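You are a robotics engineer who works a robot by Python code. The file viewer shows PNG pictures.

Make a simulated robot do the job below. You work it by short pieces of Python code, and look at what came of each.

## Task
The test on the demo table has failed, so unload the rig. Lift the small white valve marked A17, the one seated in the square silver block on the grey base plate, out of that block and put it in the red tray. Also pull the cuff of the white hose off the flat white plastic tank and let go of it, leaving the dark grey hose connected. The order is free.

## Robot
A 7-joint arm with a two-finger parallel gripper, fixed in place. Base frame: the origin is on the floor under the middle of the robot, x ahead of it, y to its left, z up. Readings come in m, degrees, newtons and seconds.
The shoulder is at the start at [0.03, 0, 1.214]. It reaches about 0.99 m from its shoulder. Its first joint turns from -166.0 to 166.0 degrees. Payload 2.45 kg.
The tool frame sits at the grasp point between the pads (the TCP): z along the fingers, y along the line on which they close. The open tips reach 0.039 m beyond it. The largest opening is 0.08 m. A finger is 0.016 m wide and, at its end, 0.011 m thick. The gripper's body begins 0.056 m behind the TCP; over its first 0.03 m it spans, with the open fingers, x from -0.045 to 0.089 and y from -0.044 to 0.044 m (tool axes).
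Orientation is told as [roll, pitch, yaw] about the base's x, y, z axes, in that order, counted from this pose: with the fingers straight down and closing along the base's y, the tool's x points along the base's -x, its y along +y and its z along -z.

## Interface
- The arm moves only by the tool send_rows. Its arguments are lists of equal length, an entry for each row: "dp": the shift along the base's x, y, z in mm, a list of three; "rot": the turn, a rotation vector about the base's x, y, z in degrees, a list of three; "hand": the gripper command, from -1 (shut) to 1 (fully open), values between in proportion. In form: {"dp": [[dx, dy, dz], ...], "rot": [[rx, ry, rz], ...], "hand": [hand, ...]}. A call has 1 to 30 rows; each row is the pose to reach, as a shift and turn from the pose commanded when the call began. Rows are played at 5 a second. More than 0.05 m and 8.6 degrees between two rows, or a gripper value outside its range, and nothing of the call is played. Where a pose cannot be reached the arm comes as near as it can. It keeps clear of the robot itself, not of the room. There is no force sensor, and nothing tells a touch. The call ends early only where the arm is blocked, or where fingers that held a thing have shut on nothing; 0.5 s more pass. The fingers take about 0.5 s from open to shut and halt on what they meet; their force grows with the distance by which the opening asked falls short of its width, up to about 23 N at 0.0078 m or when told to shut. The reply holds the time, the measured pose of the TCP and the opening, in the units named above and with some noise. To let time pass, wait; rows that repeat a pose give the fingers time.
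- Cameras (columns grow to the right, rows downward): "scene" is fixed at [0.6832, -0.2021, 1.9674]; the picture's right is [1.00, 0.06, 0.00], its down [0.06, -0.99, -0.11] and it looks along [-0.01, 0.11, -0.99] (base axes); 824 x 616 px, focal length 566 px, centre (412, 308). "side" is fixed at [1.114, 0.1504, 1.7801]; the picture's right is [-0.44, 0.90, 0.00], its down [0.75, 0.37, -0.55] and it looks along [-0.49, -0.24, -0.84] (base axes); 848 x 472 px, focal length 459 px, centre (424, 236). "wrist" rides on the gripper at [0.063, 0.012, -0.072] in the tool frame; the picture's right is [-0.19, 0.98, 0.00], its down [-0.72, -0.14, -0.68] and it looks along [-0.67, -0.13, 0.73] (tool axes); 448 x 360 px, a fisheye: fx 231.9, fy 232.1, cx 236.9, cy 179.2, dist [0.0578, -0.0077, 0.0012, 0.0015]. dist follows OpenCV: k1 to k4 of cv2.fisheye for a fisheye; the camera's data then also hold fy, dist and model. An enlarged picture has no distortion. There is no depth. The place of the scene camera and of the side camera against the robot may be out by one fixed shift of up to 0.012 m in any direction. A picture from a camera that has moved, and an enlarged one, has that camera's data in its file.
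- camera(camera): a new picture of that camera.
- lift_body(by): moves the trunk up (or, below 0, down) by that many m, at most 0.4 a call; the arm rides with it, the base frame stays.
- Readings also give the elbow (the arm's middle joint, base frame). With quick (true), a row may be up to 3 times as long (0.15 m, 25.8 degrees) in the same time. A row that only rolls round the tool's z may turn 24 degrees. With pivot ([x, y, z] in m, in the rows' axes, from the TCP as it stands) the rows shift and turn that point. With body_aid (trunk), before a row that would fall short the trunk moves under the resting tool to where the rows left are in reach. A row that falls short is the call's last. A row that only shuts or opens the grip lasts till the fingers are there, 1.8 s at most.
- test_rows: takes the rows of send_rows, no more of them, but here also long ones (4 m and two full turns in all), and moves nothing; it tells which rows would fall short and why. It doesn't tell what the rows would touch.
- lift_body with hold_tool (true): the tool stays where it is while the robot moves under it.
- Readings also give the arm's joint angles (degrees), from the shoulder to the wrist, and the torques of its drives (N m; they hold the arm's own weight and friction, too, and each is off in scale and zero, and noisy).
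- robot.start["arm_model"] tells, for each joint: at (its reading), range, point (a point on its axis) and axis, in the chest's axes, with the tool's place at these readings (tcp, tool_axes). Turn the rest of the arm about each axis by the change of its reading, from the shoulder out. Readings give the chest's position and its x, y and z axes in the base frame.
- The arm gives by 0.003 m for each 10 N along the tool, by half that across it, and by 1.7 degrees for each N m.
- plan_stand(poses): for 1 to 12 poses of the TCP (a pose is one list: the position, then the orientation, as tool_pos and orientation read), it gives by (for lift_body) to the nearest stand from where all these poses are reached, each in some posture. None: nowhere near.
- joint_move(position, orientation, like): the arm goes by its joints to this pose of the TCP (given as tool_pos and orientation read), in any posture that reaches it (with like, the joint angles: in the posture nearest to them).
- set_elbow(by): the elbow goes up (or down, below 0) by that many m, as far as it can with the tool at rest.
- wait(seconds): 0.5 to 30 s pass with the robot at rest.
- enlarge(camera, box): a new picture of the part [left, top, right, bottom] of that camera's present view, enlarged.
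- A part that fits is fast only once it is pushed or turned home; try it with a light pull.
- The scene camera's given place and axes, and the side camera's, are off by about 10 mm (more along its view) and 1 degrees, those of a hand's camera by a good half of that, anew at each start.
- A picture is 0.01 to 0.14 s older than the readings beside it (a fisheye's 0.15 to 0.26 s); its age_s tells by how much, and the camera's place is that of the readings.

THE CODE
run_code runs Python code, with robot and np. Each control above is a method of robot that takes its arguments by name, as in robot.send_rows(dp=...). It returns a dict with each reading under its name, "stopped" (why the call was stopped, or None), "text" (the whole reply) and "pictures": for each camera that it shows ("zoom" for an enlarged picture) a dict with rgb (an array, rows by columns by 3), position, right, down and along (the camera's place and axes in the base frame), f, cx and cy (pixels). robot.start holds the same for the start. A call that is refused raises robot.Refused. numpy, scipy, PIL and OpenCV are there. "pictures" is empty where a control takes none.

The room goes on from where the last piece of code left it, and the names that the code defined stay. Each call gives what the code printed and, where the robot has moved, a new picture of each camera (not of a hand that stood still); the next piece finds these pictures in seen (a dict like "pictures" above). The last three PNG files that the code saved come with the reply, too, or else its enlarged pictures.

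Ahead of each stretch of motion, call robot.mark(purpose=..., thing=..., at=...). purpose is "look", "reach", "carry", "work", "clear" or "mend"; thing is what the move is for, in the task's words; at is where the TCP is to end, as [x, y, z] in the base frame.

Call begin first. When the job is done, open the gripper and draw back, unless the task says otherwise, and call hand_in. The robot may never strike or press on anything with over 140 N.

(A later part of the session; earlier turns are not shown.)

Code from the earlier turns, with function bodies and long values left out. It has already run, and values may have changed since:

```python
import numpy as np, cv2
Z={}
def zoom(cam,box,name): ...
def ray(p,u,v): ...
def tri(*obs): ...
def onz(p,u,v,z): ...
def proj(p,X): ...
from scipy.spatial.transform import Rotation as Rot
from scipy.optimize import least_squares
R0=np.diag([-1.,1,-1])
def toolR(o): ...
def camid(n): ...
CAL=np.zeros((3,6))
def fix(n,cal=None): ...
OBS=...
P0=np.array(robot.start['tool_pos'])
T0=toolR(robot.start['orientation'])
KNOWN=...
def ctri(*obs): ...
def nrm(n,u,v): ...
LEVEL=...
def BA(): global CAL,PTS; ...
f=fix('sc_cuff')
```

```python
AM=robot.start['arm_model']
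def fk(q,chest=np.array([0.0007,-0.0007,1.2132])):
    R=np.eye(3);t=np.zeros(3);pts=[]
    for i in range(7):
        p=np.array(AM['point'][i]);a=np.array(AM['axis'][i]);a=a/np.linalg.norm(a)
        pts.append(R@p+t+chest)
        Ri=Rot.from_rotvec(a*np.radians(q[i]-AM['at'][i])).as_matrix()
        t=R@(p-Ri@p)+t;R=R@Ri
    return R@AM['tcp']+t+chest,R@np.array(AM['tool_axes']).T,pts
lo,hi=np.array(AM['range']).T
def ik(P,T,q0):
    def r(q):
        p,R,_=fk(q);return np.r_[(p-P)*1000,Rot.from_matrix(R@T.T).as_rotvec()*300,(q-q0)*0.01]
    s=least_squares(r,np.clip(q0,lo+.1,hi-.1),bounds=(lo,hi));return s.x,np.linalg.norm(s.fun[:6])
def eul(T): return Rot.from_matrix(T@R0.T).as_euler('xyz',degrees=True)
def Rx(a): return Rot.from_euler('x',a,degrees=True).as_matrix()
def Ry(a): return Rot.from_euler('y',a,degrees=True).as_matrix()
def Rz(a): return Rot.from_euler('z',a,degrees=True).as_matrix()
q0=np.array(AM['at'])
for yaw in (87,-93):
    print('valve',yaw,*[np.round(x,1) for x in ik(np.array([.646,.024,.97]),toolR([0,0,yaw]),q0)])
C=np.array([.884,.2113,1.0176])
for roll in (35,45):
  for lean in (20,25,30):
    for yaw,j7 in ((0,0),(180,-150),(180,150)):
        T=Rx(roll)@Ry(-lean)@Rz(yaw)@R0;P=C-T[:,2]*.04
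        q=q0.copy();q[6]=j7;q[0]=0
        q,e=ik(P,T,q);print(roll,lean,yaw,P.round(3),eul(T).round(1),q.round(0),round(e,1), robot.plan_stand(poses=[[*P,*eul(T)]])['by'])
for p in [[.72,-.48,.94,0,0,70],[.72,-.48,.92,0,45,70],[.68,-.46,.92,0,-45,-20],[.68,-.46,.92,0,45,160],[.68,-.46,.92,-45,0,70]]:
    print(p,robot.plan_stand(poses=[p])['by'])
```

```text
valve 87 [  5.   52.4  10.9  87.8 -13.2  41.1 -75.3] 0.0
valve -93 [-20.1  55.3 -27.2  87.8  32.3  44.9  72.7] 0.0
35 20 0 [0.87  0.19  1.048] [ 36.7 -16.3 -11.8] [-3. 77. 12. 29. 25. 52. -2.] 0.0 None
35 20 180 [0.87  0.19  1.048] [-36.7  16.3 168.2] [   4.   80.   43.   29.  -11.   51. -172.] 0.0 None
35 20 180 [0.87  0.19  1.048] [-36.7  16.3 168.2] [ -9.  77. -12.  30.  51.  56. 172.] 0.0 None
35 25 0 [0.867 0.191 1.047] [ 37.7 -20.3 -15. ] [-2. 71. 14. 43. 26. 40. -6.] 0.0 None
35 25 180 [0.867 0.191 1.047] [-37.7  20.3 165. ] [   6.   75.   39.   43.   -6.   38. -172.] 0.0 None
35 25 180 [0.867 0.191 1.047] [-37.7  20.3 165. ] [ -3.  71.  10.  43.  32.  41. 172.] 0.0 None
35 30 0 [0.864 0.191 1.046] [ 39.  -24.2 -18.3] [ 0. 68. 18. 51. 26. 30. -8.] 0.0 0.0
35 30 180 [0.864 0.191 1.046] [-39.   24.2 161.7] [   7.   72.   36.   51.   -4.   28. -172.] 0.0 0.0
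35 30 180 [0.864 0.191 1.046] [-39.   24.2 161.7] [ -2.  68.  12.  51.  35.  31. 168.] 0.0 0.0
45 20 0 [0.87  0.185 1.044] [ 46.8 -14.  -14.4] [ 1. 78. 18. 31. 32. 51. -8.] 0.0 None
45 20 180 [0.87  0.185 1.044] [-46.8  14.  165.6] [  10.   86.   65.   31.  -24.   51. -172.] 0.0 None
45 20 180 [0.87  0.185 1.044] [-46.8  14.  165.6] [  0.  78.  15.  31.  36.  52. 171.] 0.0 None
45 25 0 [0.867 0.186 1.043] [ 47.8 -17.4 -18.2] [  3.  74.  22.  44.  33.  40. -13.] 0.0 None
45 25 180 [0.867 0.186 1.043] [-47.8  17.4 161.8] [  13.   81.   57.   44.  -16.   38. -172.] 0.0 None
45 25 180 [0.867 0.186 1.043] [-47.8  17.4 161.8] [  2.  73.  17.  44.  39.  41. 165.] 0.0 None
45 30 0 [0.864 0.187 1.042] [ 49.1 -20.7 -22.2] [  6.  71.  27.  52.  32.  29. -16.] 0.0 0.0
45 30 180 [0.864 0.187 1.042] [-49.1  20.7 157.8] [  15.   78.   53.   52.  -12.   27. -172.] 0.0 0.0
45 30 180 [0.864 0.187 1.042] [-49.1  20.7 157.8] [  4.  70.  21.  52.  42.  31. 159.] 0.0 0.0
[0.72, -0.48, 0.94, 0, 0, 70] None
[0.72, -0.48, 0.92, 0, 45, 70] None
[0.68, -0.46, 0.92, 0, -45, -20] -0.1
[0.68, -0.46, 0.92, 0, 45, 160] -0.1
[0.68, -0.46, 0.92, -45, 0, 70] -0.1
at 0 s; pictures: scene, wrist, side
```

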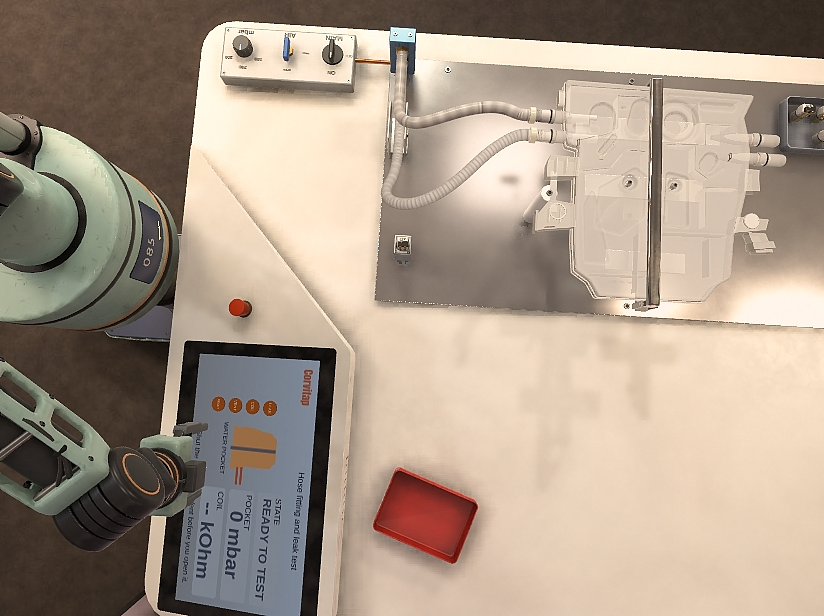

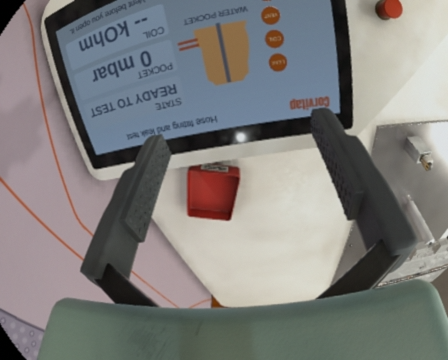

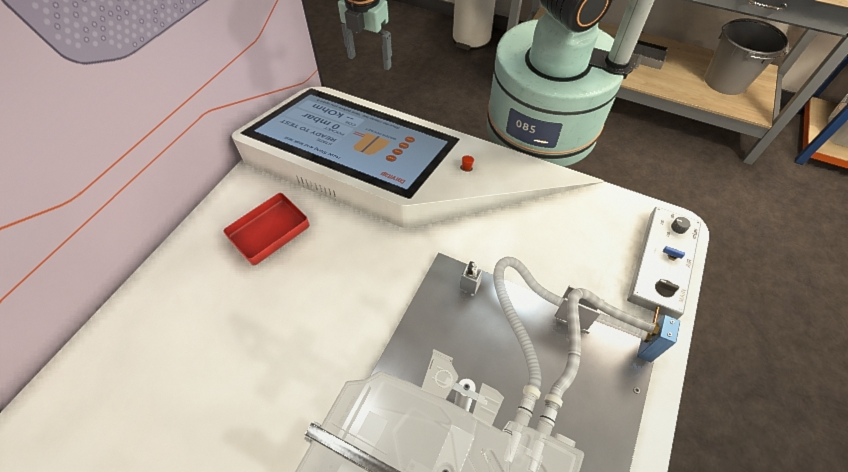

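```python
from scipy.interpolate import CubicSpline
CP=np.array([0.3838,-0.3517,1.1947]);CT=R0.copy();CH=1.0
def w2h(w): return w/0.04-1
def ease(n,a=.3):
    t=(np.arange(n)+.5)/n;v=np.minimum(1,np.minimum(t,1-t)/a);v=np.sin(v*np.pi/2);return np.cumsum(v)/v.sum()
def bez(ctrl,s):
    c=[np.array(x,float) for x in ctrl]
    while len(c)>1: c=[a*(1-s)+b*s for a,b in zip(c,c[1:])]
    return c[0]
def path(ctrl,T,h,n,rwin=(0,1),hwin=(0,1),frm=None):
    P_,T_,H_=frm or (CP,CT,CH)
    u=np.linspace(0,1,400);pts=np.array([bez([P_]+list(ctrl),s) for s in u])
    L=np.r_[0,np.cumsum(np.linalg.norm(np.diff(pts,axis=0),axis=1))]+u*1e-9;L/=L[-1]
    rv=Rot.from_matrix(T@T_.T).as_rotvec();out=[]
    for s in ease(n):
        p=np.array([np.interp(s,L,pts[:,k]) for k in range(3)])
        a=np.clip((s-rwin[0])/(rwin[1]-rwin[0]),0,1);b=np.clip((s-hwin[0])/(hwin[1]-hwin[0]),0,1)
        out.append((p,Rot.from_rotvec(rv*a).as_matrix()@T_,H_+(h-H_)*b))
    return out
def rows(ps): return dict(dp=[((p-CP)*1000).tolist() for p,T,h in ps],rot=[Rot.from_matrix(T@CT.T).as_rotvec(degrees=True).tolist() for p,T,h in ps],hand=[float(np.clip(h,-1,1)) for p,T,h in ps])
def steps(ps):
    q=[(CP,CT,CH)]+list(ps)
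    return max(np.linalg.norm(a[0]-b[0]) for a,b in zip(q,q[1:])).round(4),np.degrees(max(Rot.from_matrix(a[1]@b[1].T).magnitude() for a,b in zip(q,q[1:]))).round(1)
def go(ps,**k):
    global CP,CT,CH,LAST
    r=robot.send_rows(**rows(ps),**k);LAST=r
    CP,CT,CH=ps[-1]
    print(r['text']);print('stopped',r['stopped'],'cmd',CP.round(4),eul(CT).round(1))
    return r
TV=Rz(3.2)@Rx(40)@Rz(90)@R0
V=np.array([.6466,.0225,.936])
PG=V-TV[:,2]*.040
PRE=PG-TV[:,2]*.055+[0,0,.012]
p1=path([PRE-TV[:,2]*.10,PRE],TV,w2h(.046),16,hwin=(.2,.8))
print(steps(p1),PRE,eul(TV))
print(robot.test_rows(**rows(p1+[(PG,TV,0),(PG+[0,0,.09],TV,0)]))['text'])
for az in (-45,-60,-75):
    TT=Rz(az+90)@Rx(-47)@Rz(90)@R0
    d=Rz(az)@[1,0,0]
    PT=np.array([.719,-.48,.866])-d*.022-TT[:,2]*.04
    print(az,PT,eul(TT),ik(PT,TT,np.array([30,80,0,40,0,10,-140.])))
    print(robot.test_rows(**rows(p1+[(PG,TV,0),(PG+[0,0,.09],TV,0),(PT+[0,0,.1],TT,0),(PT,TT,0)]))['text'])
```

```text
(np.float64(0.0363), np.float64(7.9)) [ 0.65000873 -0.03846961  1.02077422] [ 1.27222187e-14 -4.00000000e+01  9.32000000e+01]
every row is in reach
-45 [ 0.68275784 -0.44375784  0.89327993] [-1.27222187e-14  4.70000000e+01  1.35000000e+02] (array([  18.99006316,   72.25741552,  -21.22977489,   74.78357225,
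         -3.11326323,   -9.50232938, -149.32052791]), np.float64(0.001961868116999469))
every row is in reach
-60 [ 0.69337293 -0.43561261  0.89327993] [  0.  47. 120.] (array([   7.04978824,   79.15324051,  -38.09528515,   69.06326188,
          5.38707647,    3.23943971, -129.90748487]), np.float64(0.002414025894632993))
every row is in reach
-75 [ 0.70573445 -0.43049229  0.89327993] [-1.27222187e-14  4.70000000e+01  1.05000000e+02] (array([   4.79780016,   84.62520029,  -43.71344914,   57.80063031,
         -1.83869593,   21.69159452, -106.09665877]), np.float64(0.0025123873420052727))
every row is in reach
at 0 s; pictures: scene, wrist, side
```

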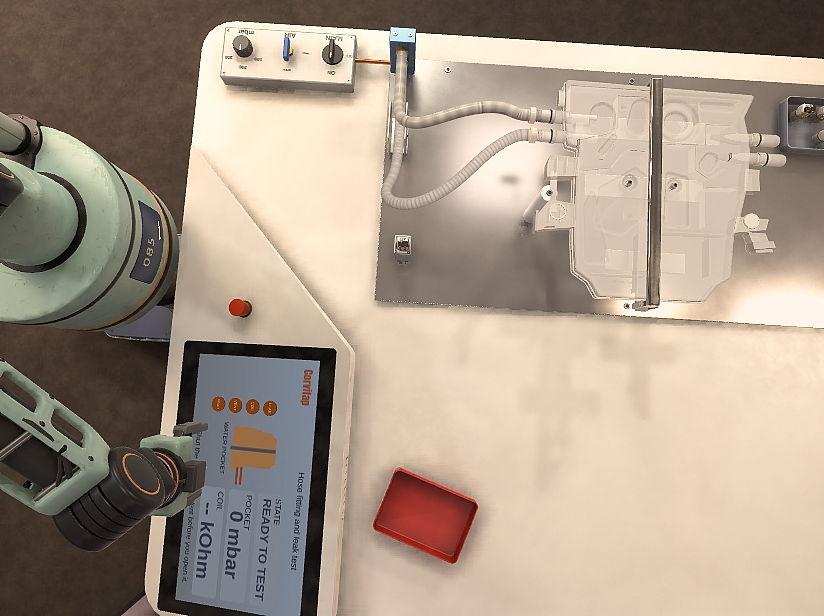

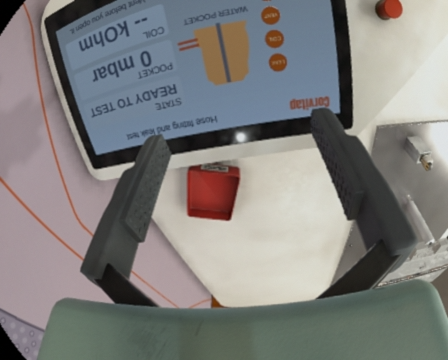

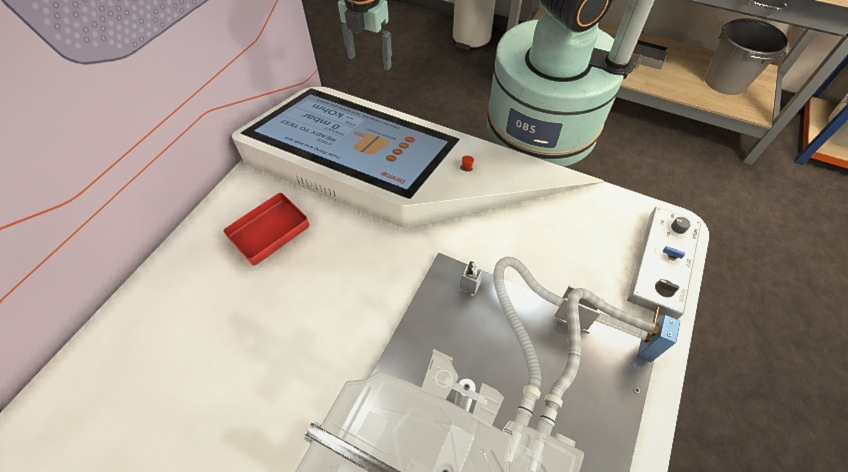

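```python
robot.mark(purpose='reach',thing='small white valve marked A17',at=PG.tolist())
r=go(p1)
R1=r
zoom('scene',[360,215,450,305],'sc_v1');zoom('side',[410,210,510,300],'si_v1');zoom('wrist',[165,20,305,160],'wr_v1')
```

```text
t: 3.8
tool_pos: [0.6483, -0.0378, 1.0191]
orientation: [-0.2, -39.8, 93.3]
width: 0.0462
joint angles: [32.3, 58.8, 28.5, 79.9, 16.2, 58.6, -117.2]
joint torques: [0.12, -27.03, 3.8, -6.35, 0.79, 0.17, 0.08]
elbow: [0.3489, -0.1754, 1.3987]
joints allow a turn about the tool's z of: [320.0, -100.0]
trunk travel left (down, up): [-0.243, 0.297]
chest position: [0.0007, -0.0007, 1.2133]
chest axes: [[1.0, 0.0013, -0.0004], [-0.0013, 1.0, 0.0001], [0.0004, -0.0001, 1.0]]
stopped None cmd [ 0.65   -0.0385  1.0208] [  0.  -40.   93.2]
sc_v1 (616, 824, 3) {'position': array([ 0.6832, -0.2021,  1.9674]), 'right': array([0.9984, 0.0573, 0.    ]), 'down': array([ 0.0569, -0.9921, -0.1121]), 'along': array([-0.0064,  0.112 , -0.9937]), 'f': 3872.0, 'cx': 459.9, 'cy': 636.5, 'age_s': 0.074}
si_v1 (472, 848, 3) {'position': array([1.114 , 0.1504, 1.7801]), 'right': array([-0.442,  0.897,  0.   ]), 'down': array([ 0.7494,  0.3693, -0.5495]), 'along': array([-0.4929, -0.2429, -0.8355]), 'f': 2406.6, 'cx': 235.2, 'cy': 136.4, 'age_s': 0.076}
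wr_v1 (448, 448, 3) {'position': array([ 0.6416, -0.1333,  1.0358]), 'right': array([-0.9881,  0.0919,  0.1235]), 'down': array([0.1341, 0.1196, 0.9837]), 'along': array([ 0.0757,  0.9885, -0.1305]), 'f': 610.0, 'cx': 230.2, 'cy': 498.5, 'age_s': 0.207}
at 4 s; pictures: scene, wrist, side, sc_v1.png, si_v1.png, wr_v1.png
```

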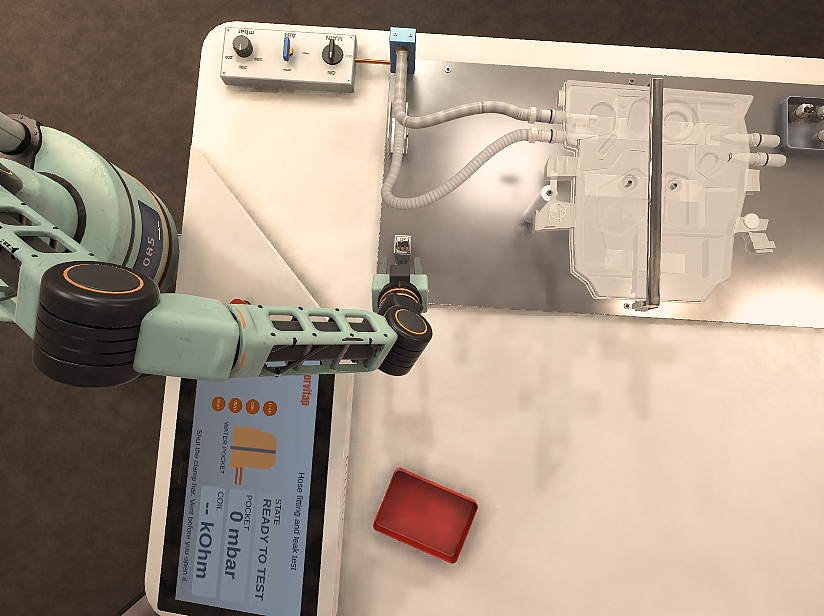

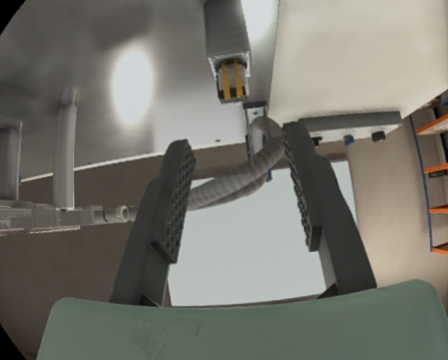

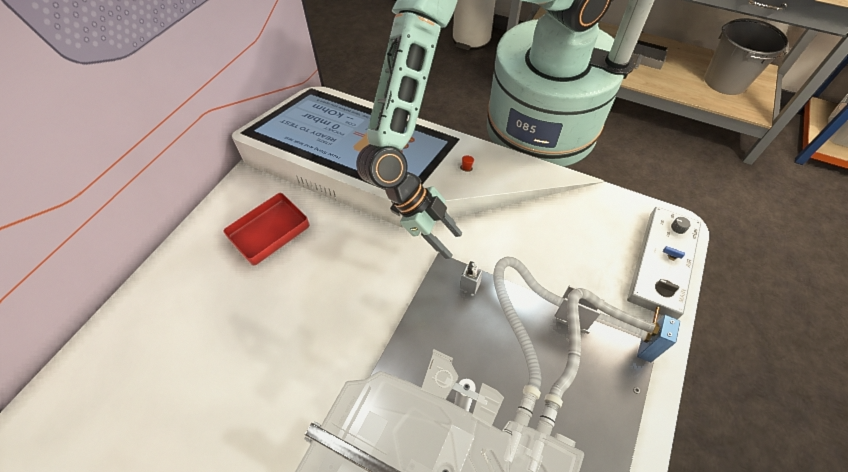

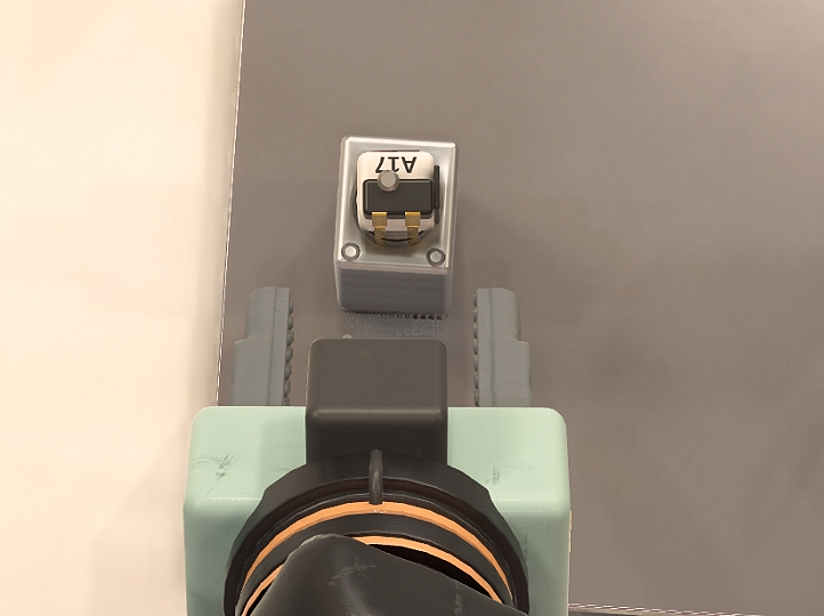

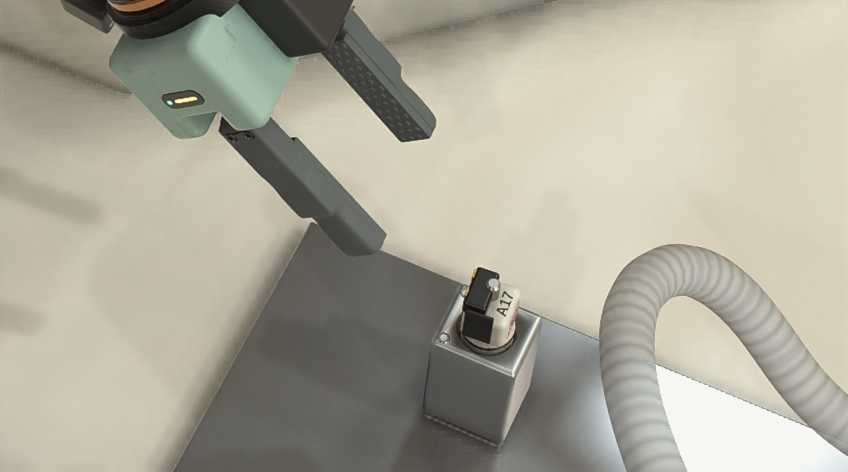

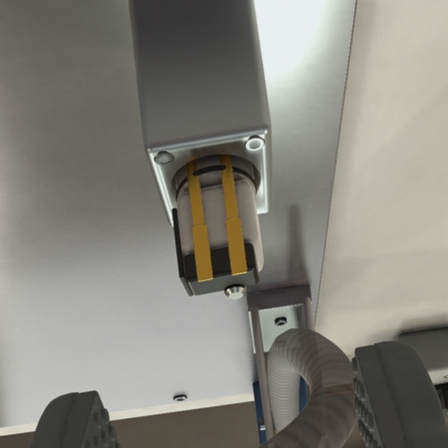

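```python
Z['wrist1']=seen['wrist']
P1=np.array(R1['tool_pos']);T1=toolR(R1['orientation'])
for k in ('screw1','screw2','pin','bmp','pscrew'): print(k,proj(fix('wr_v1'),PTS[k]).round(1))
for o in [(('sc_v1',289,288),('si_v1',429,138)),(('sc_v1',477,288),('si_v1',387,235)),(('wr_v1',356,348),('si_v1',403,142))]:
    X,e=ctri(*o);print(X,e,(T1.T@(X-P1)).round(4))
OBS['screw1'].append(('wr_v1',163,158));OBS['screw2'].append(('wr_v1',255,143));OBS['pin'].append(('wr_v1',235,294));OBS['bmp'].append(('wr_v1',268,212));OBS['pscrew'].append(('wr_v1',180,399))
zoom('wrist',[50,175,150,255],'wr_cuff1');zoom('wrist',[225,95,305,195],'wr_hose1');zoom('wrist',[150,100,320,200],'wr_f1')
```

```text
screw1 [166.7 145.8]
screw2 [257.6 131. ]
pin [237.7 283. ]
bmp [274.5 200. ]
pscrew [183.  394.8]
[ 0.6221 -0.0182  1.0016] [0.2, 0.2] [-0.005   0.0251  0.0268]
[ 0.6698 -0.0151  1.0013] [0.0, 0.0] [-0.0051 -0.0227  0.0275]
[ 0.6237 -0.0284  0.9941] [0.1, 0.1] [0.0077 0.0241 0.026 ]
wr_cuff1 (448, 448, 3) {'position': array([ 0.6416, -0.1333,  1.0358]), 'right': array([-0.9881,  0.0919,  0.1235]), 'down': array([0.1341, 0.1196, 0.9837]), 'along': array([ 0.0757,  0.9885, -0.1305]), 'f': 699.8, 'cx': 720.6, 'cy': 85.5, 'age_s': 0.207}
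wr_hose1 (448, 448, 3) {'position': array([ 0.6416, -0.1333,  1.0358]), 'right': array([-0.9881,  0.0919,  0.1235]), 'down': array([0.1341, 0.1196, 0.9837]), 'along': array([ 0.0757,  0.9885, -0.1305]), 'f': 983.1, 'cx': 96.2, 'cy': 379.2, 'age_s': 0.207}
wr_f1 (448, 448, 3) {'position': array([ 0.6416, -0.1333,  1.0358]), 'right': array([-0.9881,  0.0919,  0.1235]), 'down': array([0.1341, 0.1196, 0.9837]), 'along': array([ 0.0757,  0.9885, -0.1305]), 'f': 568.5, 'cx': 229.3, 'cy': 301.8, 'age_s': 0.207}
at 4 s; pictures: wr_cuff1.png, wr_hose1.png, wr_f1.png
```

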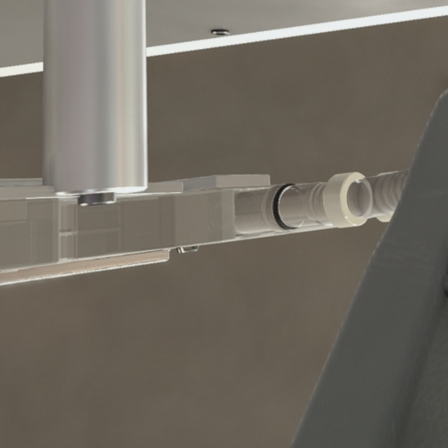

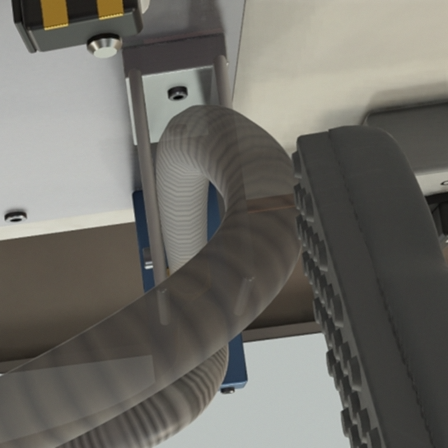

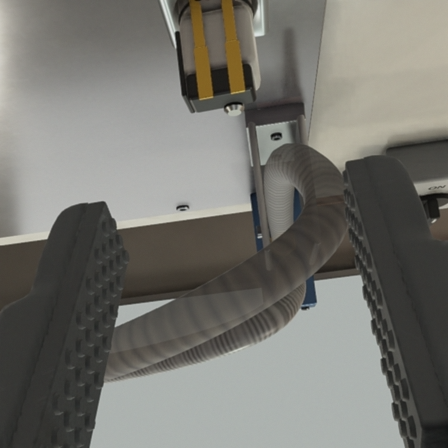

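```python
def intool(n,u,v,P,T,x=0.008,raw=False):
    o,d=ray(Z[n] if raw else fix(n),u,v);o=T.T@(o-P);d=T.T@d
    return (o+d*(x-o[0])/d[0]).round(4)
for raw in (True,False):
    print('open  -y tip',intool('wr_b',123,89,P0,T0,raw=raw),'far',intool('wr_b',158,158,P0,T0,-.008,raw=raw),'+y tip',intool('wr_a',213,371,P0,T0,raw=raw))
    print('46mm  -y tip',intool('wr_f1',105,202,P1,T1,raw=raw),'far',intool('wr_f1',124,250,P1,T1,-.008,raw=raw),'+y tip',intool('wr_f1',347,161,P1,T1,raw=raw))
print(T0.T@(Z['wrist0']['position']-P0),T1.T@(Z['wrist1']['position']-P1))
print('finger screws open',[intool('si_fing',u,v,P0,T0,x) for u,v,x in ((528,224,-.004),(540,210,.004))])
def ony(n,u,v,P,T,y):
    o,d=ray(fix(n),u,v);o=T.T@(o-P);d=T.T@d
    return (o+d*(y-o[1])/d[1]).round(4)
print([ony('si_fing',u,v,P0,T0,.054) for u,v in ((528,224),(540,210),(540,340),(540,405))])
print([ony('si_v1',u,v,P1,T1,-.037) for u,v in ((232,137),(249,135),(325,214),(362,254))])
zoom('side',[385,180,475,265],'si_f1');zoom('wrist',[80,130,240,320],'wr_f1b');zoom('wrist',[250,110,410,310],'wr_f1c')
```

```text
open  -y tip [ 0.008  -0.0364  0.0284] far [-0.008  -0.0381  0.0322] +y tip [0.008  0.0388 0.0275]
46mm  -y tip [ 0.008  -0.0225  0.018 ] far [-0.008  -0.0249  0.024 ] +y tip [0.008  0.023  0.0176]
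open  -y tip [ 0.008  -0.0386  0.0361] far [-0.008  -0.0396  0.0388] +y tip [0.008  0.0409 0.0366]
46mm  -y tip [ 0.008  -0.0238  0.0254] far [-0.008  -0.0258  0.0305] +y tip [0.008  0.0242 0.0258]
[ 0.06062277  0.01287045 -0.07092257] [ 0.06226327  0.01192922 -0.07365466]
finger screws open [array([-0.004 ,  0.0537, -0.0378]), array([ 0.004 ,  0.0541, -0.0386])]
[array([-0.0045,  0.054 , -0.0382]), array([ 0.0042,  0.054 , -0.0384]), array([-0.0024,  0.054 ,  0.0088]), array([-0.0059,  0.054 ,  0.0338])]
[array([ 0.0051, -0.037 , -0.0509]), array([-0.0034, -0.037 , -0.0505]), array([-0.0044, -0.037 , -0.0038]), array([-0.0042, -0.037 ,  0.0207])]
si_f1 (472, 848, 3) {'position': array([1.114 , 0.1504, 1.7801]), 'right': array([-0.442,  0.897,  0.   ]), 'down': array([ 0.7494,  0.3693, -0.5495]), 'along': array([-0.4929, -0.2429, -0.8355]), 'f': 2548.1, 'cx': 390.7, 'cy': 311.0, 'age_s': 0.076}
wr_f1b (448, 448, 3) {'position': array([ 0.6416, -0.1333,  1.0358]), 'right': array([-0.9881,  0.0919,  0.1235]), 'down': array([0.1341, 0.1196, 0.9837]), 'along': array([ 0.0757,  0.9885, -0.1305]), 'f': 429.4, 'cx': 411.3, 'cy': 105.9, 'age_s': 0.207}
wr_f1c (448, 448, 3) {'position': array([ 0.6416, -0.1333,  1.0358]), 'right': array([-0.9881,  0.0919,  0.1235]), 'down': array([0.1341, 0.1196, 0.9837]), 'along': array([ 0.0757,  0.9885, -0.1305]), 'f': 400.0, 'cx': 12.5, 'cy': 146.1, 'age_s': 0.207}
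at 4 s; pictures: si_f1.png, wr_f1b.png, wr_f1c.png
```

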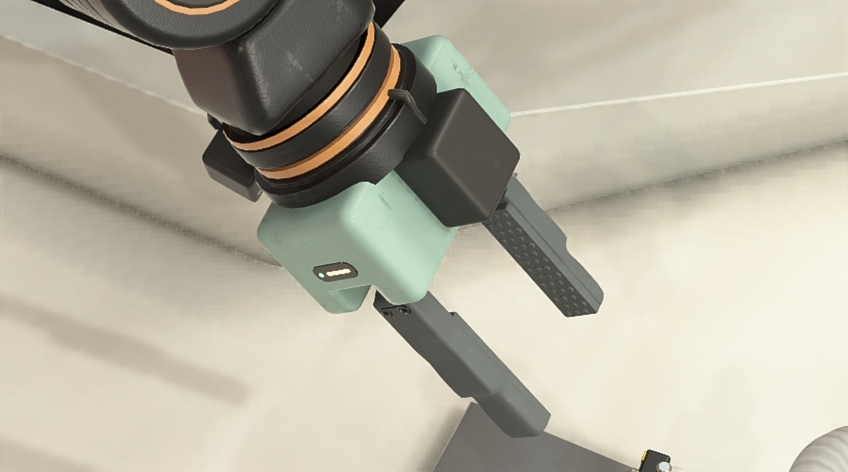

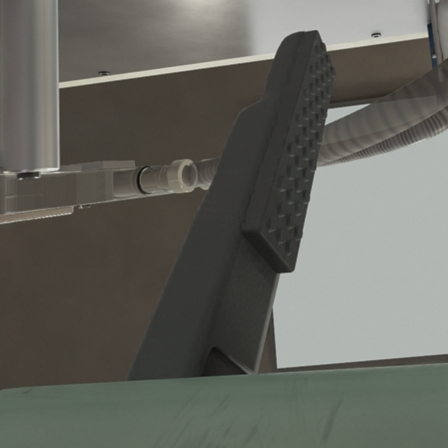

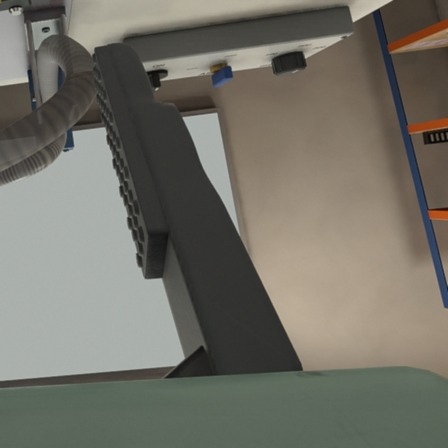

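```python
def Mof(p): return np.array([p['right'],p['down'],p['along']]).T
Ma=T0.T@Mof(Z['wrist0']);Mb=T1.T@Mof(Z['wrist1']);print(Ma.T.round(3),Mb.T.round(3))
print(fk(R1['joint angles'])[0],eul(fk(R1['joint angles'])[1]))
MW=Rot.from_matrix([Ma,Mb]).mean().as_matrix();OW=np.array([.063,.012,-.072])
def setw(names,P,T):
    for n in names:
        p=dict(Z[n]);p['position']=P+T@OW;p['right'],p['down'],p['along']=(T@MW).T;Z[n]=p
P0b=np.array([.3840,-.3515,1.1946]);P1b=(CP+P1+(Z['wrist1']['position']-TV@OW))/3;print(P1b,CP)
setw(['wrist0','wr_screen','wr_valve0','wr_valve1','wr_a','wr_b','wr_c'],P0b,R0)
setw(['wrist1','wr_v1','wr_cuff1','wr_hose1','wr_f1','wr_f1b','wr_f1c'],P1b,TV)
zt=.0267
KNOWN=[(P0b+R0@[0,.0455,.039],('si_fing',528,402),.001),(P0b+R0@[0,-.0455,.039],('si_fing',318,336),.001),(P0b+R0@[-.007,.0455,.039],('sc_fing',553,101),.001),
 (P0b+R0@[0,-.040,.039],('wr_b',141,123),.001),
 (P1b+TV@[-.007,.0231,zt],('sc_v1',290,288),.001),(P1b+TV@[-.007,-.0231,zt],('sc_v1',476,288),.001),
 (P1b+TV@[0,.0231,zt],('si_v1',416,140),.001),(P1b+TV@[-.007,-.0231,zt],('si_v1',387,235),.001),
 (P1b+TV@[0,-.0231,zt],('wr_f1',116,227),.001),(P1b+TV@[0,.0231,zt],('wr_f1',344,186),.001)]
OBS['wcollar'].append(('wr_cuff1',347,200));OBS['post'].append(('wr_cuff1',97,204))
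BA()
f=fix('sc_valve2')
for n,(u,v) in dict(wl=(315,240),yoke=(508,240),wtop=(405,149),wbot=(405,318)).items(): print(n,onz(f,u,v,PTS['pin'][2]-.010))
print('A17',ctri(('sc_valve',391,255),('si_valve',428,180)))
```

```text
[[-0.192  0.981 -0.001]
 [-0.717 -0.141 -0.682]
 [-0.67  -0.13   0.731]] [[-0.193  0.981 -0.003]
 [-0.715 -0.143 -0.684]
 [-0.671 -0.13   0.73 ]]
[ 0.6488204  -0.03921511  1.02007874] [-9.10612457e-02 -3.98912958e+01  9.32611835e+01]
[ 0.64887086 -0.03816855  1.02033821] [ 0.65000873 -0.03846961  1.02077422]
cost 27.589144031464865
[[-12.1   4.8  -9.4]
 [-10.1  -1.  -12.5]
 [  0.5  -2.4   0.3]] [[-0.26  0.37 -0.1 ]
 [ 0.22  0.06  0.32]
 [-0.02  0.06 -0.28]]
pin [0.6452 0.024  0.957 ] [0.5 0.7 0.8] [0.2, 0.6, 0.4, 0.1]
screw1 [0.6588 0.0109 0.9237] [0.5 0.7 0.9] [0.1, 0.1, 0.2, 0.1]
screw2 [0.6351 0.0101 0.9245] [0.5 0.7 0.9] [0.5, 0.4, 0.4, 0.4]
bpp [0.6623 0.0433 0.9229] [0.7 0.7 1.5] [0.2, 0.2]
bmp [0.6319 0.0434 0.923 ] [0.5 0.7 0.9] [0.7, 0.2, 0.2, 0.5]
bpm [0.663  0.0073 0.9229] [0.6 0.7 1.2] [0.2, 0.8, 0.8]
bbot [0.6625 0.0078 0.8588] [0.7 0.8 1.3] [1.1, 0.5, 1.1]
plate [ 0.5956 -0.0768  0.8585] [0.9 0.8 1.3] [1.8, 1.6, 0.7]
wcollar [0.8656 0.2128 1.0217] [0.9 1.  1.1] [0.4, 0.6, 0.3]
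gcollar [0.8635 0.2486 1.023 ] [0.9 1.1 1.6] [0.4, 0.4]
post [0.9011 0.1129 1.0142] [0.9 0.9 1. ] [0.1, 0.4, 0.5]
pscrew [0.7172 0.4139 0.8627] [1.  1.9 1.7] [0.3, 0.1, 0.3]
blue1 [0.6384 0.4132 0.9793] [1.2 1.9 2.6] [0.3, 0.3]
blue2 [0.6104 0.4136 0.9782] [1.2 1.9 2.6] [0.1, 0.1]
leak [ 0.4201 -0.2953  0.9124] [0.9 0.7 1.5] [0.5, 0.3, 0.2]
coil [ 0.3853 -0.2951  0.9039] [1.  0.7 1.6] [0.3, 0.3, 0.1]
vent [ 0.3506 -0.295   0.8959] [1.1 0.7 1.7] [0.2, 0.1, 0.1]
reset [ 0.3152 -0.2952  0.8864] [1.6 1.  2.4] [0.5, 0.2, 0.4]
d1 [ 0.2665 -0.2028  0.8737] [1.7 1.  2.5] [0.7, 0.2, 0.5]
d2 [ 0.509  -0.2028  0.9332] [0.8 0.7 1.3] [0.4, 0.3, 0.3]
d3 [ 0.2657 -0.6567  0.8731] [2.2 2.1 3. ] [0.7, 0.6, 0.2]
d4 [ 0.5072 -0.6575  0.9329] [1.6 1.9 2.1] [0.2, 0.2]
t1 [ 0.6621 -0.3989  0.8866] [0.9 0.8 1.4] [0.4, 0.4, 0.4]
t2 [ 0.8151 -0.4522  0.8858] [1.1 1.  1.5] [0.3, 0.3, 0.1]
t3 [ 0.7783 -0.5596  0.885 ] [1.2 1.1 1.5] [0.5, 0.7, 0.9]
t4 [ 0.6246 -0.5058  0.8854] [1.1 0.9 1.4] [0.4, 0.3, 0.7]
box1 [0.5163 0.364  0.8866] [1.2 1.9 2.9] [0.3, 0.3]
box2 [0.5167 0.4555 0.888 ] [1.3 2.3 3. ] [0.2, 0.2]
('si_fing', 528, 402) [528.3 404.8]
('si_fing', 318, 336) [317.5 339. ]
('sc_fing', 553, 101) [550.9 100.8]
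('wr_b', 141, 123) [145.5 118.2]
('sc_v1', 290, 288) [295.2 289.7]
('sc_v1', 476, 288) [476.4 290.4]
('si_v1', 416, 140) [414.2 143.2]
('si_v1', 387, 235) [385.9 234.4]
('wr_f1', 116, 227) [118.9 229.8]
('wr_f1', 344, 186) [342.2 194. ]
wl [0.6367 0.0228 0.947 ]
yoke [0.659  0.0242 0.947 ]
wtop [0.6465 0.0342 0.947 ]
wbot [0.6477 0.0143 0.947 ]
A17 (array([0.6468, 0.0305, 0.9475]), [0.1, 0.1])
at 4 s; pictures: none, as the robot has not moved
```

```python
PG=np.array([.6490,.0173,.9488])
robot.mark(purpose='reach',thing='small white valve marked A17',at=PG.tolist())
p2=path([PG-TV[:,2]*.03,PG],TV,w2h(.038),8,hwin=(0,.6))+[(PG,TV,-1)]
print(steps(p2))
r=go(p2);R2=r
zoom('scene',[370,215,440,285],'sc_v2');zoom('side',[430,235,510,300],'si_v2');zoom('wrist',[175,70,305,220],'wr_v2')
```

```text
(np.float64(0.0144), np.float64(0.0))
t: 6.5
tool_pos: [0.648, 0.0177, 0.9491]
orientation: [0.0, -39.9, 93.2]
width: 0.021
joint angles: [27.9, 65.3, 28.8, 80.8, 16.1, 49.9, -117.1]
joint torques: [-0.47, -26.92, 4.4, -6.06, 0.67, 0.39, 0.06]
elbow: [0.3771, -0.162, 1.3543]
joints allow a turn about the tool's z of: [320.0, -100.0]
trunk travel left (down, up): [-0.243, 0.297]
chest position: [0.0009, -0.0006, 1.2132]
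chest axes: [[1.0, 0.0001, -0.0004], [-0.0001, 1.0, 0.0], [0.0004, 0.0, 1.0]]
stopped None cmd [0.649  0.0173 0.9488] [  0.  -40.   93.2]
sc_v2 (616, 824, 3) {'position': array([ 0.6832, -0.2021,  1.9674]), 'right': array([0.9984, 0.0573, 0.    ]), 'down': array([ 0.0569, -0.9921, -0.1121]), 'along': array([-0.0064,  0.112 , -0.9937]), 'f': 4978.3, 'cx': 473.6, 'cy': 818.4, 'age_s': 0.07}
si_v2 (472, 848, 3) {'position': array([1.114 , 0.1504, 1.7801]), 'right': array([-0.442,  0.897,  0.   ]), 'down': array([ 0.7494,  0.3693, -0.5495]), 'along': array([-0.4929, -0.2429, -0.8355]), 'f': 3332.2, 'cx': 90.0, 'cy': 7.3, 'age_s': 0.072}
wr_v2 (448, 448, 3) {'position': array([ 0.6432, -0.0762,  0.9635]), 'right': array([-0.9877,  0.0926,  0.1257]), 'down': array([0.1365, 0.1206, 0.9833]), 'along': array([ 0.0758,  0.9884, -0.1317]), 'f': 643.3, 'cx': 213.9, 'cy': 330.9, 'age_s': 0.203}
at 7 s; pictures: scene, wrist, side, sc_v2.png, si_v2.png, wr_v2.png
```

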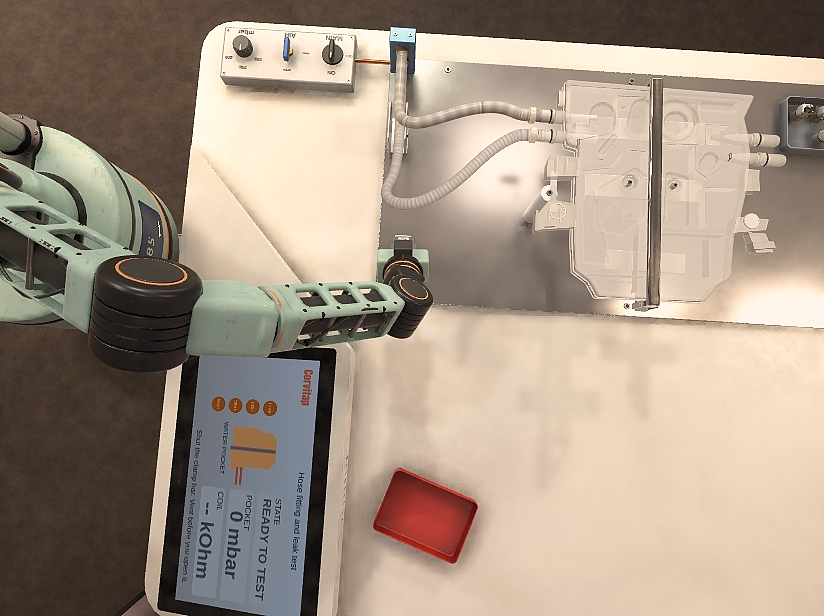

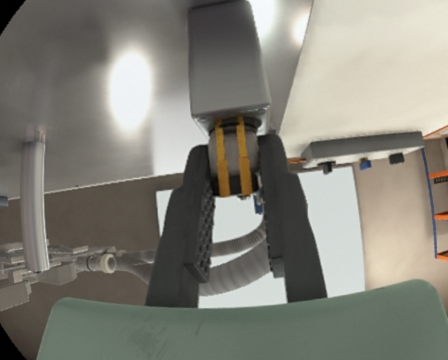

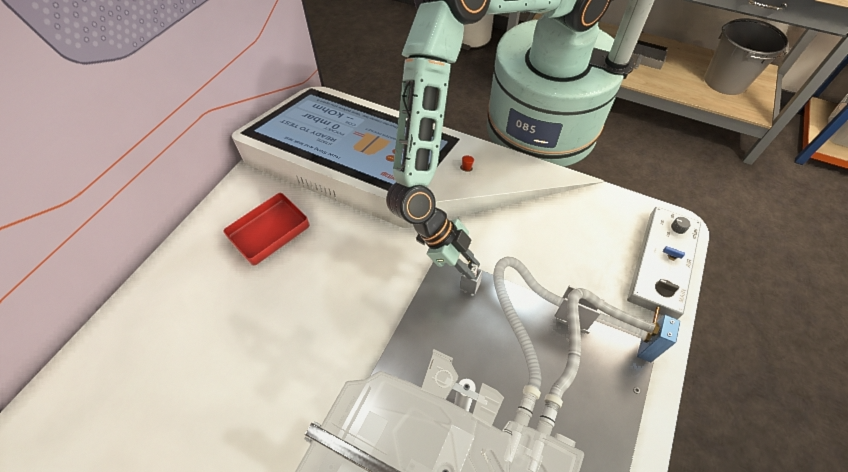

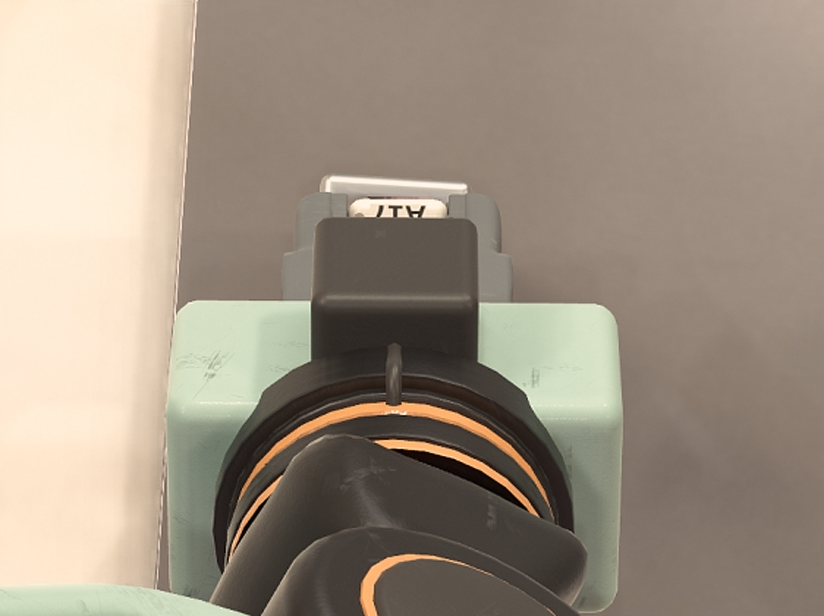

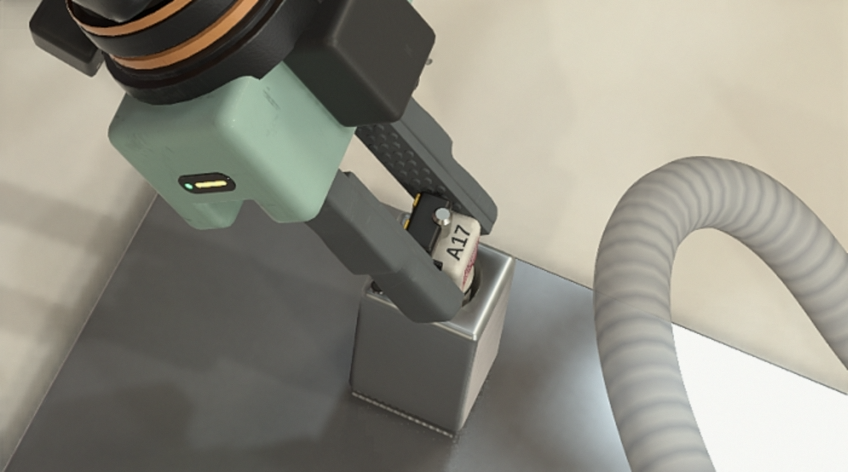

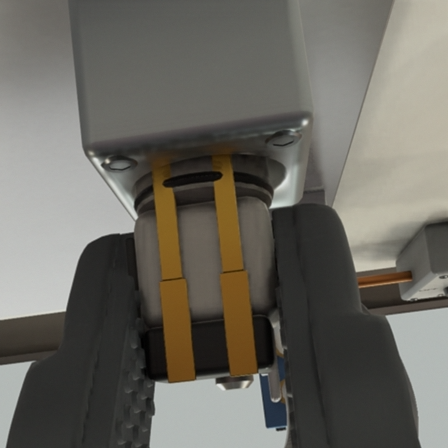

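```python
zoom('wrist',[50,225,150,300],'wr_cuff2')
P2b=np.array([.6482,.0177,.9489]);setw(['wr_cuff2','wr_v2'],P2b,TV)
print('tip',intool('wr_v2',273,208,P2b,TV),intool('wr_v2',133,234,P2b,TV),'at 46',intool('wr_f1',105,202,P1b,TV),intool('wr_f1',347,161,P1b,TV))
print('tip sc',intool('sc_v2',340,194,P2b,TV,-.007),intool('sc_v1',285,288,P1b,TV,-.007))
PU=PG+[0,0,.075]
robot.mark(purpose='work',thing='small white valve marked A17',at=PU.tolist())
zs=[1.5,4,8,14,22,32,44,56,66,72,75]
r=go([(PG+[0,0,z/1000],TV,-1) for z in zs]);R3=r
zoom('side',[430,200,520,300],'si_v3');zoom('wrist',[150,20,320,210],'wr_v3')
```

```text
wr_cuff2 (448, 448, 3) {'position': array([ 0.6432, -0.0762,  0.9635]), 'right': array([-0.9877,  0.0926,  0.1257]), 'down': array([0.1365, 0.1206, 0.9833]), 'along': array([ 0.0758,  0.9884, -0.1317]), 'f': 635.9, 'cx': 698.7, 'cy': -67.9, 'age_s': 0.203}
tip [0.008  0.0115 0.018 ] [ 0.008  -0.0115  0.0171] at 46 [ 0.008  -0.0231  0.0251] [0.008  0.0242 0.0252]
tip sc [-0.007   0.0116  0.0209] [-0.007   0.0257  0.0278]
t: 9.1
tool_pos: [0.6507, 0.0186, 1.0235]
orientation: [0.0, -39.9, 93.2]
width: 0.021
joint angles: [28.3, 57.5, 29.3, 82.7, 17.8, 54.5, -114.3]
joint torques: [0.05, -26.59, 3.89, -6.62, 0.69, 0.36, 0.04]
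elbow: [0.3561, -0.154, 1.4053]
joints allow a turn about the tool's z of: [310.0, -110.0]
trunk travel left (down, up): [-0.243, 0.297]
chest position: [0.0008, -0.0006, 1.2132]
chest axes: [[1.0, 0.0001, -0.0003], [-0.0001, 1.0, 0.0], [0.0003, 0.0, 1.0]]
stopped None cmd [0.649  0.0173 1.0238] [  0.  -40.   93.2]
si_v3 (472, 848, 3) {'position': array([1.114 , 0.1504, 1.7801]), 'right': array([-0.442,  0.897,  0.   ]), 'down': array([ 0.7494,  0.3693, -0.5495]), 'along': array([-0.4929, -0.2429, -0.8355]), 'f': 2165.9, 'cx': 183.3, 'cy': 169.9, 'age_s': 0.093}
wr_v3 (448, 448, 3) {'position': array([ 0.6439, -0.077 ,  1.0375]), 'right': array([-0.9877,  0.0933,  0.1254]), 'down': array([0.1364, 0.1222, 0.9831]), 'along': array([ 0.0764,  0.9881, -0.1333]), 'f': 461.9, 'cx': 228.9, 'cy': 383.7, 'age_s': 0.191}
at 9 s; pictures: scene, wrist, side, wr_cuff2.png, si_v3.png, wr_v3.png
```

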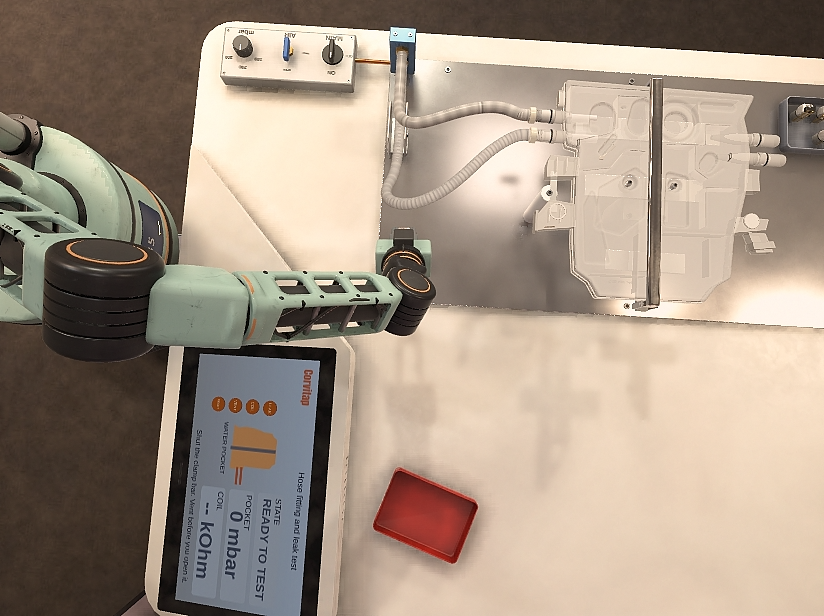

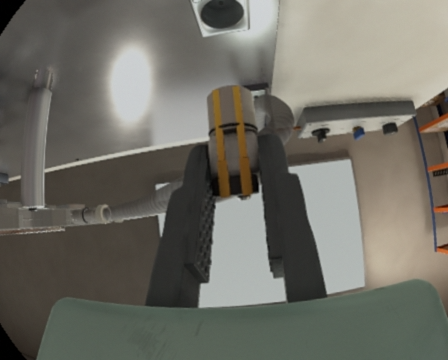

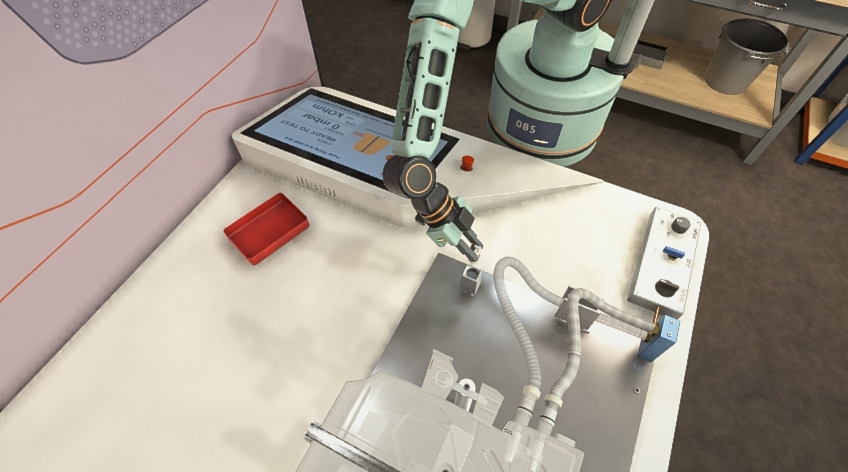

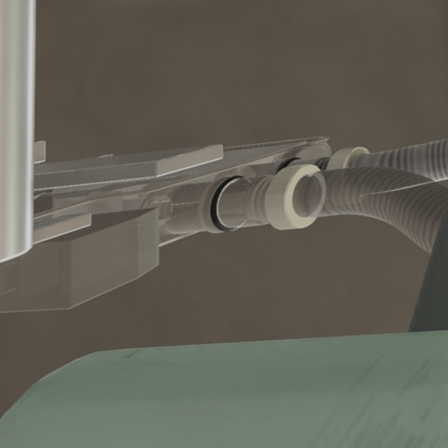

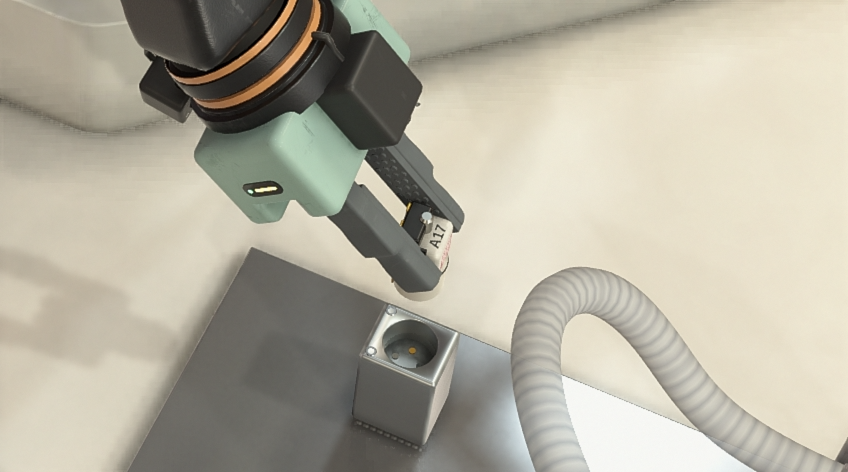

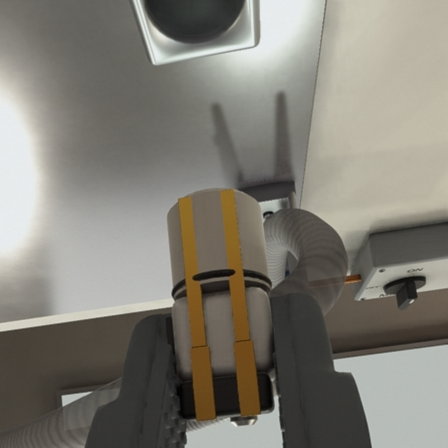

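```python
zoom('wrist',[45,180,145,255],'wr_cuff3')
P3b=np.array([.6493,.0177,1.0234]);setw(['wr_cuff3','wr_v3'],P3b,TV)
o,d=ray(fix('wr_v3'),206,191);print('valve bottom',o+d*(.0125-o[1])/d[1]-[0,0,.075])
for a,b,c in [((540,518),(238,280),(224,333))]:
    print('inner floor corner',ctri(('sc_tray',*a),('si_tray',*b),('wr_b',*c)))
print(ctri(('sc_tray',157,352),('si_tray',495,105)))
for z in (.886,.86,.855,.85,.845): print(z,proj(fix('si_tray'),[*PTS['t2'][:2],z]).round(0),proj(fix('si_tray'),[*PTS['t1'][:2],z]).round(0))
az=-62
TT=Rz(az+90)@Rx(-48)@Rz(90)@R0
vc=TV.T@(np.array([.648,.024,.930])-P2b)
VT=np.array([.722,-.486,.8535+.012+.004])
PT=VT-TT@vc;print(PT,eul(TT))
PTH=PT+[0,0,.045]
p3=path([CP+[.02,-.15,.06],PTH+[0,.03,.14],PTH],TT,-1,20,rwin=(0,.92))
print(steps(p3));print(robot.test_rows(**rows(p3+[(PT,TT,-1)]))['text'])
q=np.array(R3['joint angles'])
for p,T,h in p3[1::2]+[(PT,TT,0)]:
    q,e=ik(p,T,q);pts=fk(q)[2];print(p.round(3),q.round(0),'elbow',pts[3].round(2),'wrist',pts[5].round(2),'cam',(p+T@[.089,0,-.06]).round(3))
print('console',ctri(('sc_screen',620,35),('side0',405,208)))
```

```text
wr_cuff3 (448, 448, 3) {'position': array([ 0.6439, -0.077 ,  1.0375]), 'right': array([-0.9877,  0.0933,  0.1254]), 'down': array([0.1364, 0.1222, 0.9831]), 'along': array([ 0.0764,  0.9881, -0.1333]), 'f': 681.6, 'cx': 730.2, 'cy': 78.3, 'age_s': 0.191}
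valve bottom [0.64840448 0.0125     0.90840884]
inner floor corner (array([ 0.776 , -0.5546,  0.8589]), [0.6, 0.8, 0.4])
(array([ 0.6309, -0.5045,  0.8581]), [0.2, 0.2])
0.886 [337. 391.] [621. 190.]
0.86 [355. 419.] [632. 220.]
0.855 [358. 425.] [634. 226.]
0.85 [361. 430.] [636. 232.]
0.845 [365. 435.] [638. 237.]
[ 0.71310144 -0.46958798  0.8764571 ] [-1.27222187e-14  4.80000000e+01  1.18000000e+02]
(np.float64(0.0348), np.float64(6.3))
every row is in reach
[6.51e-01 1.00e-03 1.03e+00] [  28.   56.   28.   82.   16.   55. -114.] elbow [ 0.35 -0.15  1.41] wrist [ 0.66 -0.12  1.19] cam [ 0.659 -0.106  1.024]
[ 0.658 -0.046  1.043] [  27.   53.   24.   81.   11.   56. -114.] elbow [ 0.35 -0.15  1.43] wrist [ 0.66 -0.14  1.22] cam [ 0.668 -0.152  1.053]
[ 0.667 -0.111  1.052] [  26.   51.   19.   78.    3.   56. -116.] elbow [ 0.34 -0.14  1.44] wrist [ 0.66 -0.17  1.25] cam [ 0.681 -0.213  1.084]
[ 0.676 -0.18   1.055] [  25.   51.   13.   76.   -5.   52. -117.] elbow [ 0.34 -0.14  1.44] wrist [ 0.66 -0.2   1.26] cam [ 0.693 -0.272  1.108]
[ 0.686 -0.249  1.051] [  24.   52.    7.   74.  -12.   47. -119.] elbow [ 0.35 -0.13  1.43] wrist [ 0.66 -0.23  1.25] cam [ 0.703 -0.328  1.122]
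[ 0.695 -0.317  1.038] [  22.   54.   -0.   72.  -19.   38. -118.] elbow [ 0.36 -0.13  1.42] wrist [ 0.66 -0.26  1.23] cam [ 0.711 -0.378  1.125]
[ 0.703 -0.382  1.015] [  20.   59.   -9.   70.  -26.   28. -115.] elbow [ 0.37 -0.13  1.39] wrist [ 0.65 -0.29  1.19] cam [ 0.716 -0.423  1.114]
[ 0.71  -0.437  0.978] [  14.   68.  -24.   67.  -29.   16. -108.] elbow [ 0.4  -0.11  1.33] wrist [ 0.64 -0.31  1.12] cam [ 0.719 -0.458  1.083]
[ 0.713 -0.464  0.939] [  14.   75.  -30.   62.  -29.   11. -104.] elbow [ 0.42 -0.11  1.28] wrist [ 0.64 -0.33  1.07] cam [ 0.72  -0.478  1.045]
[ 0.713 -0.47   0.921] [  14.   78.  -30.   60.  -29.   11. -103.] elbow [ 0.42 -0.12  1.27] wrist [ 0.64 -0.34  1.06] cam [ 0.72  -0.483  1.028]
[ 0.713 -0.47   0.876] [  14.   83.  -32.   56.  -28.   10. -101.] elbow [ 0.42 -0.12  1.23] wrist [ 0.64 -0.34  1.01] cam [ 0.72  -0.483  0.983]
console (array([ 0.5709, -0.1789,  0.9444]), [2.9, 2.9])
at 9 s; pictures: scene, wrist, side, wr_cuff3.png
```

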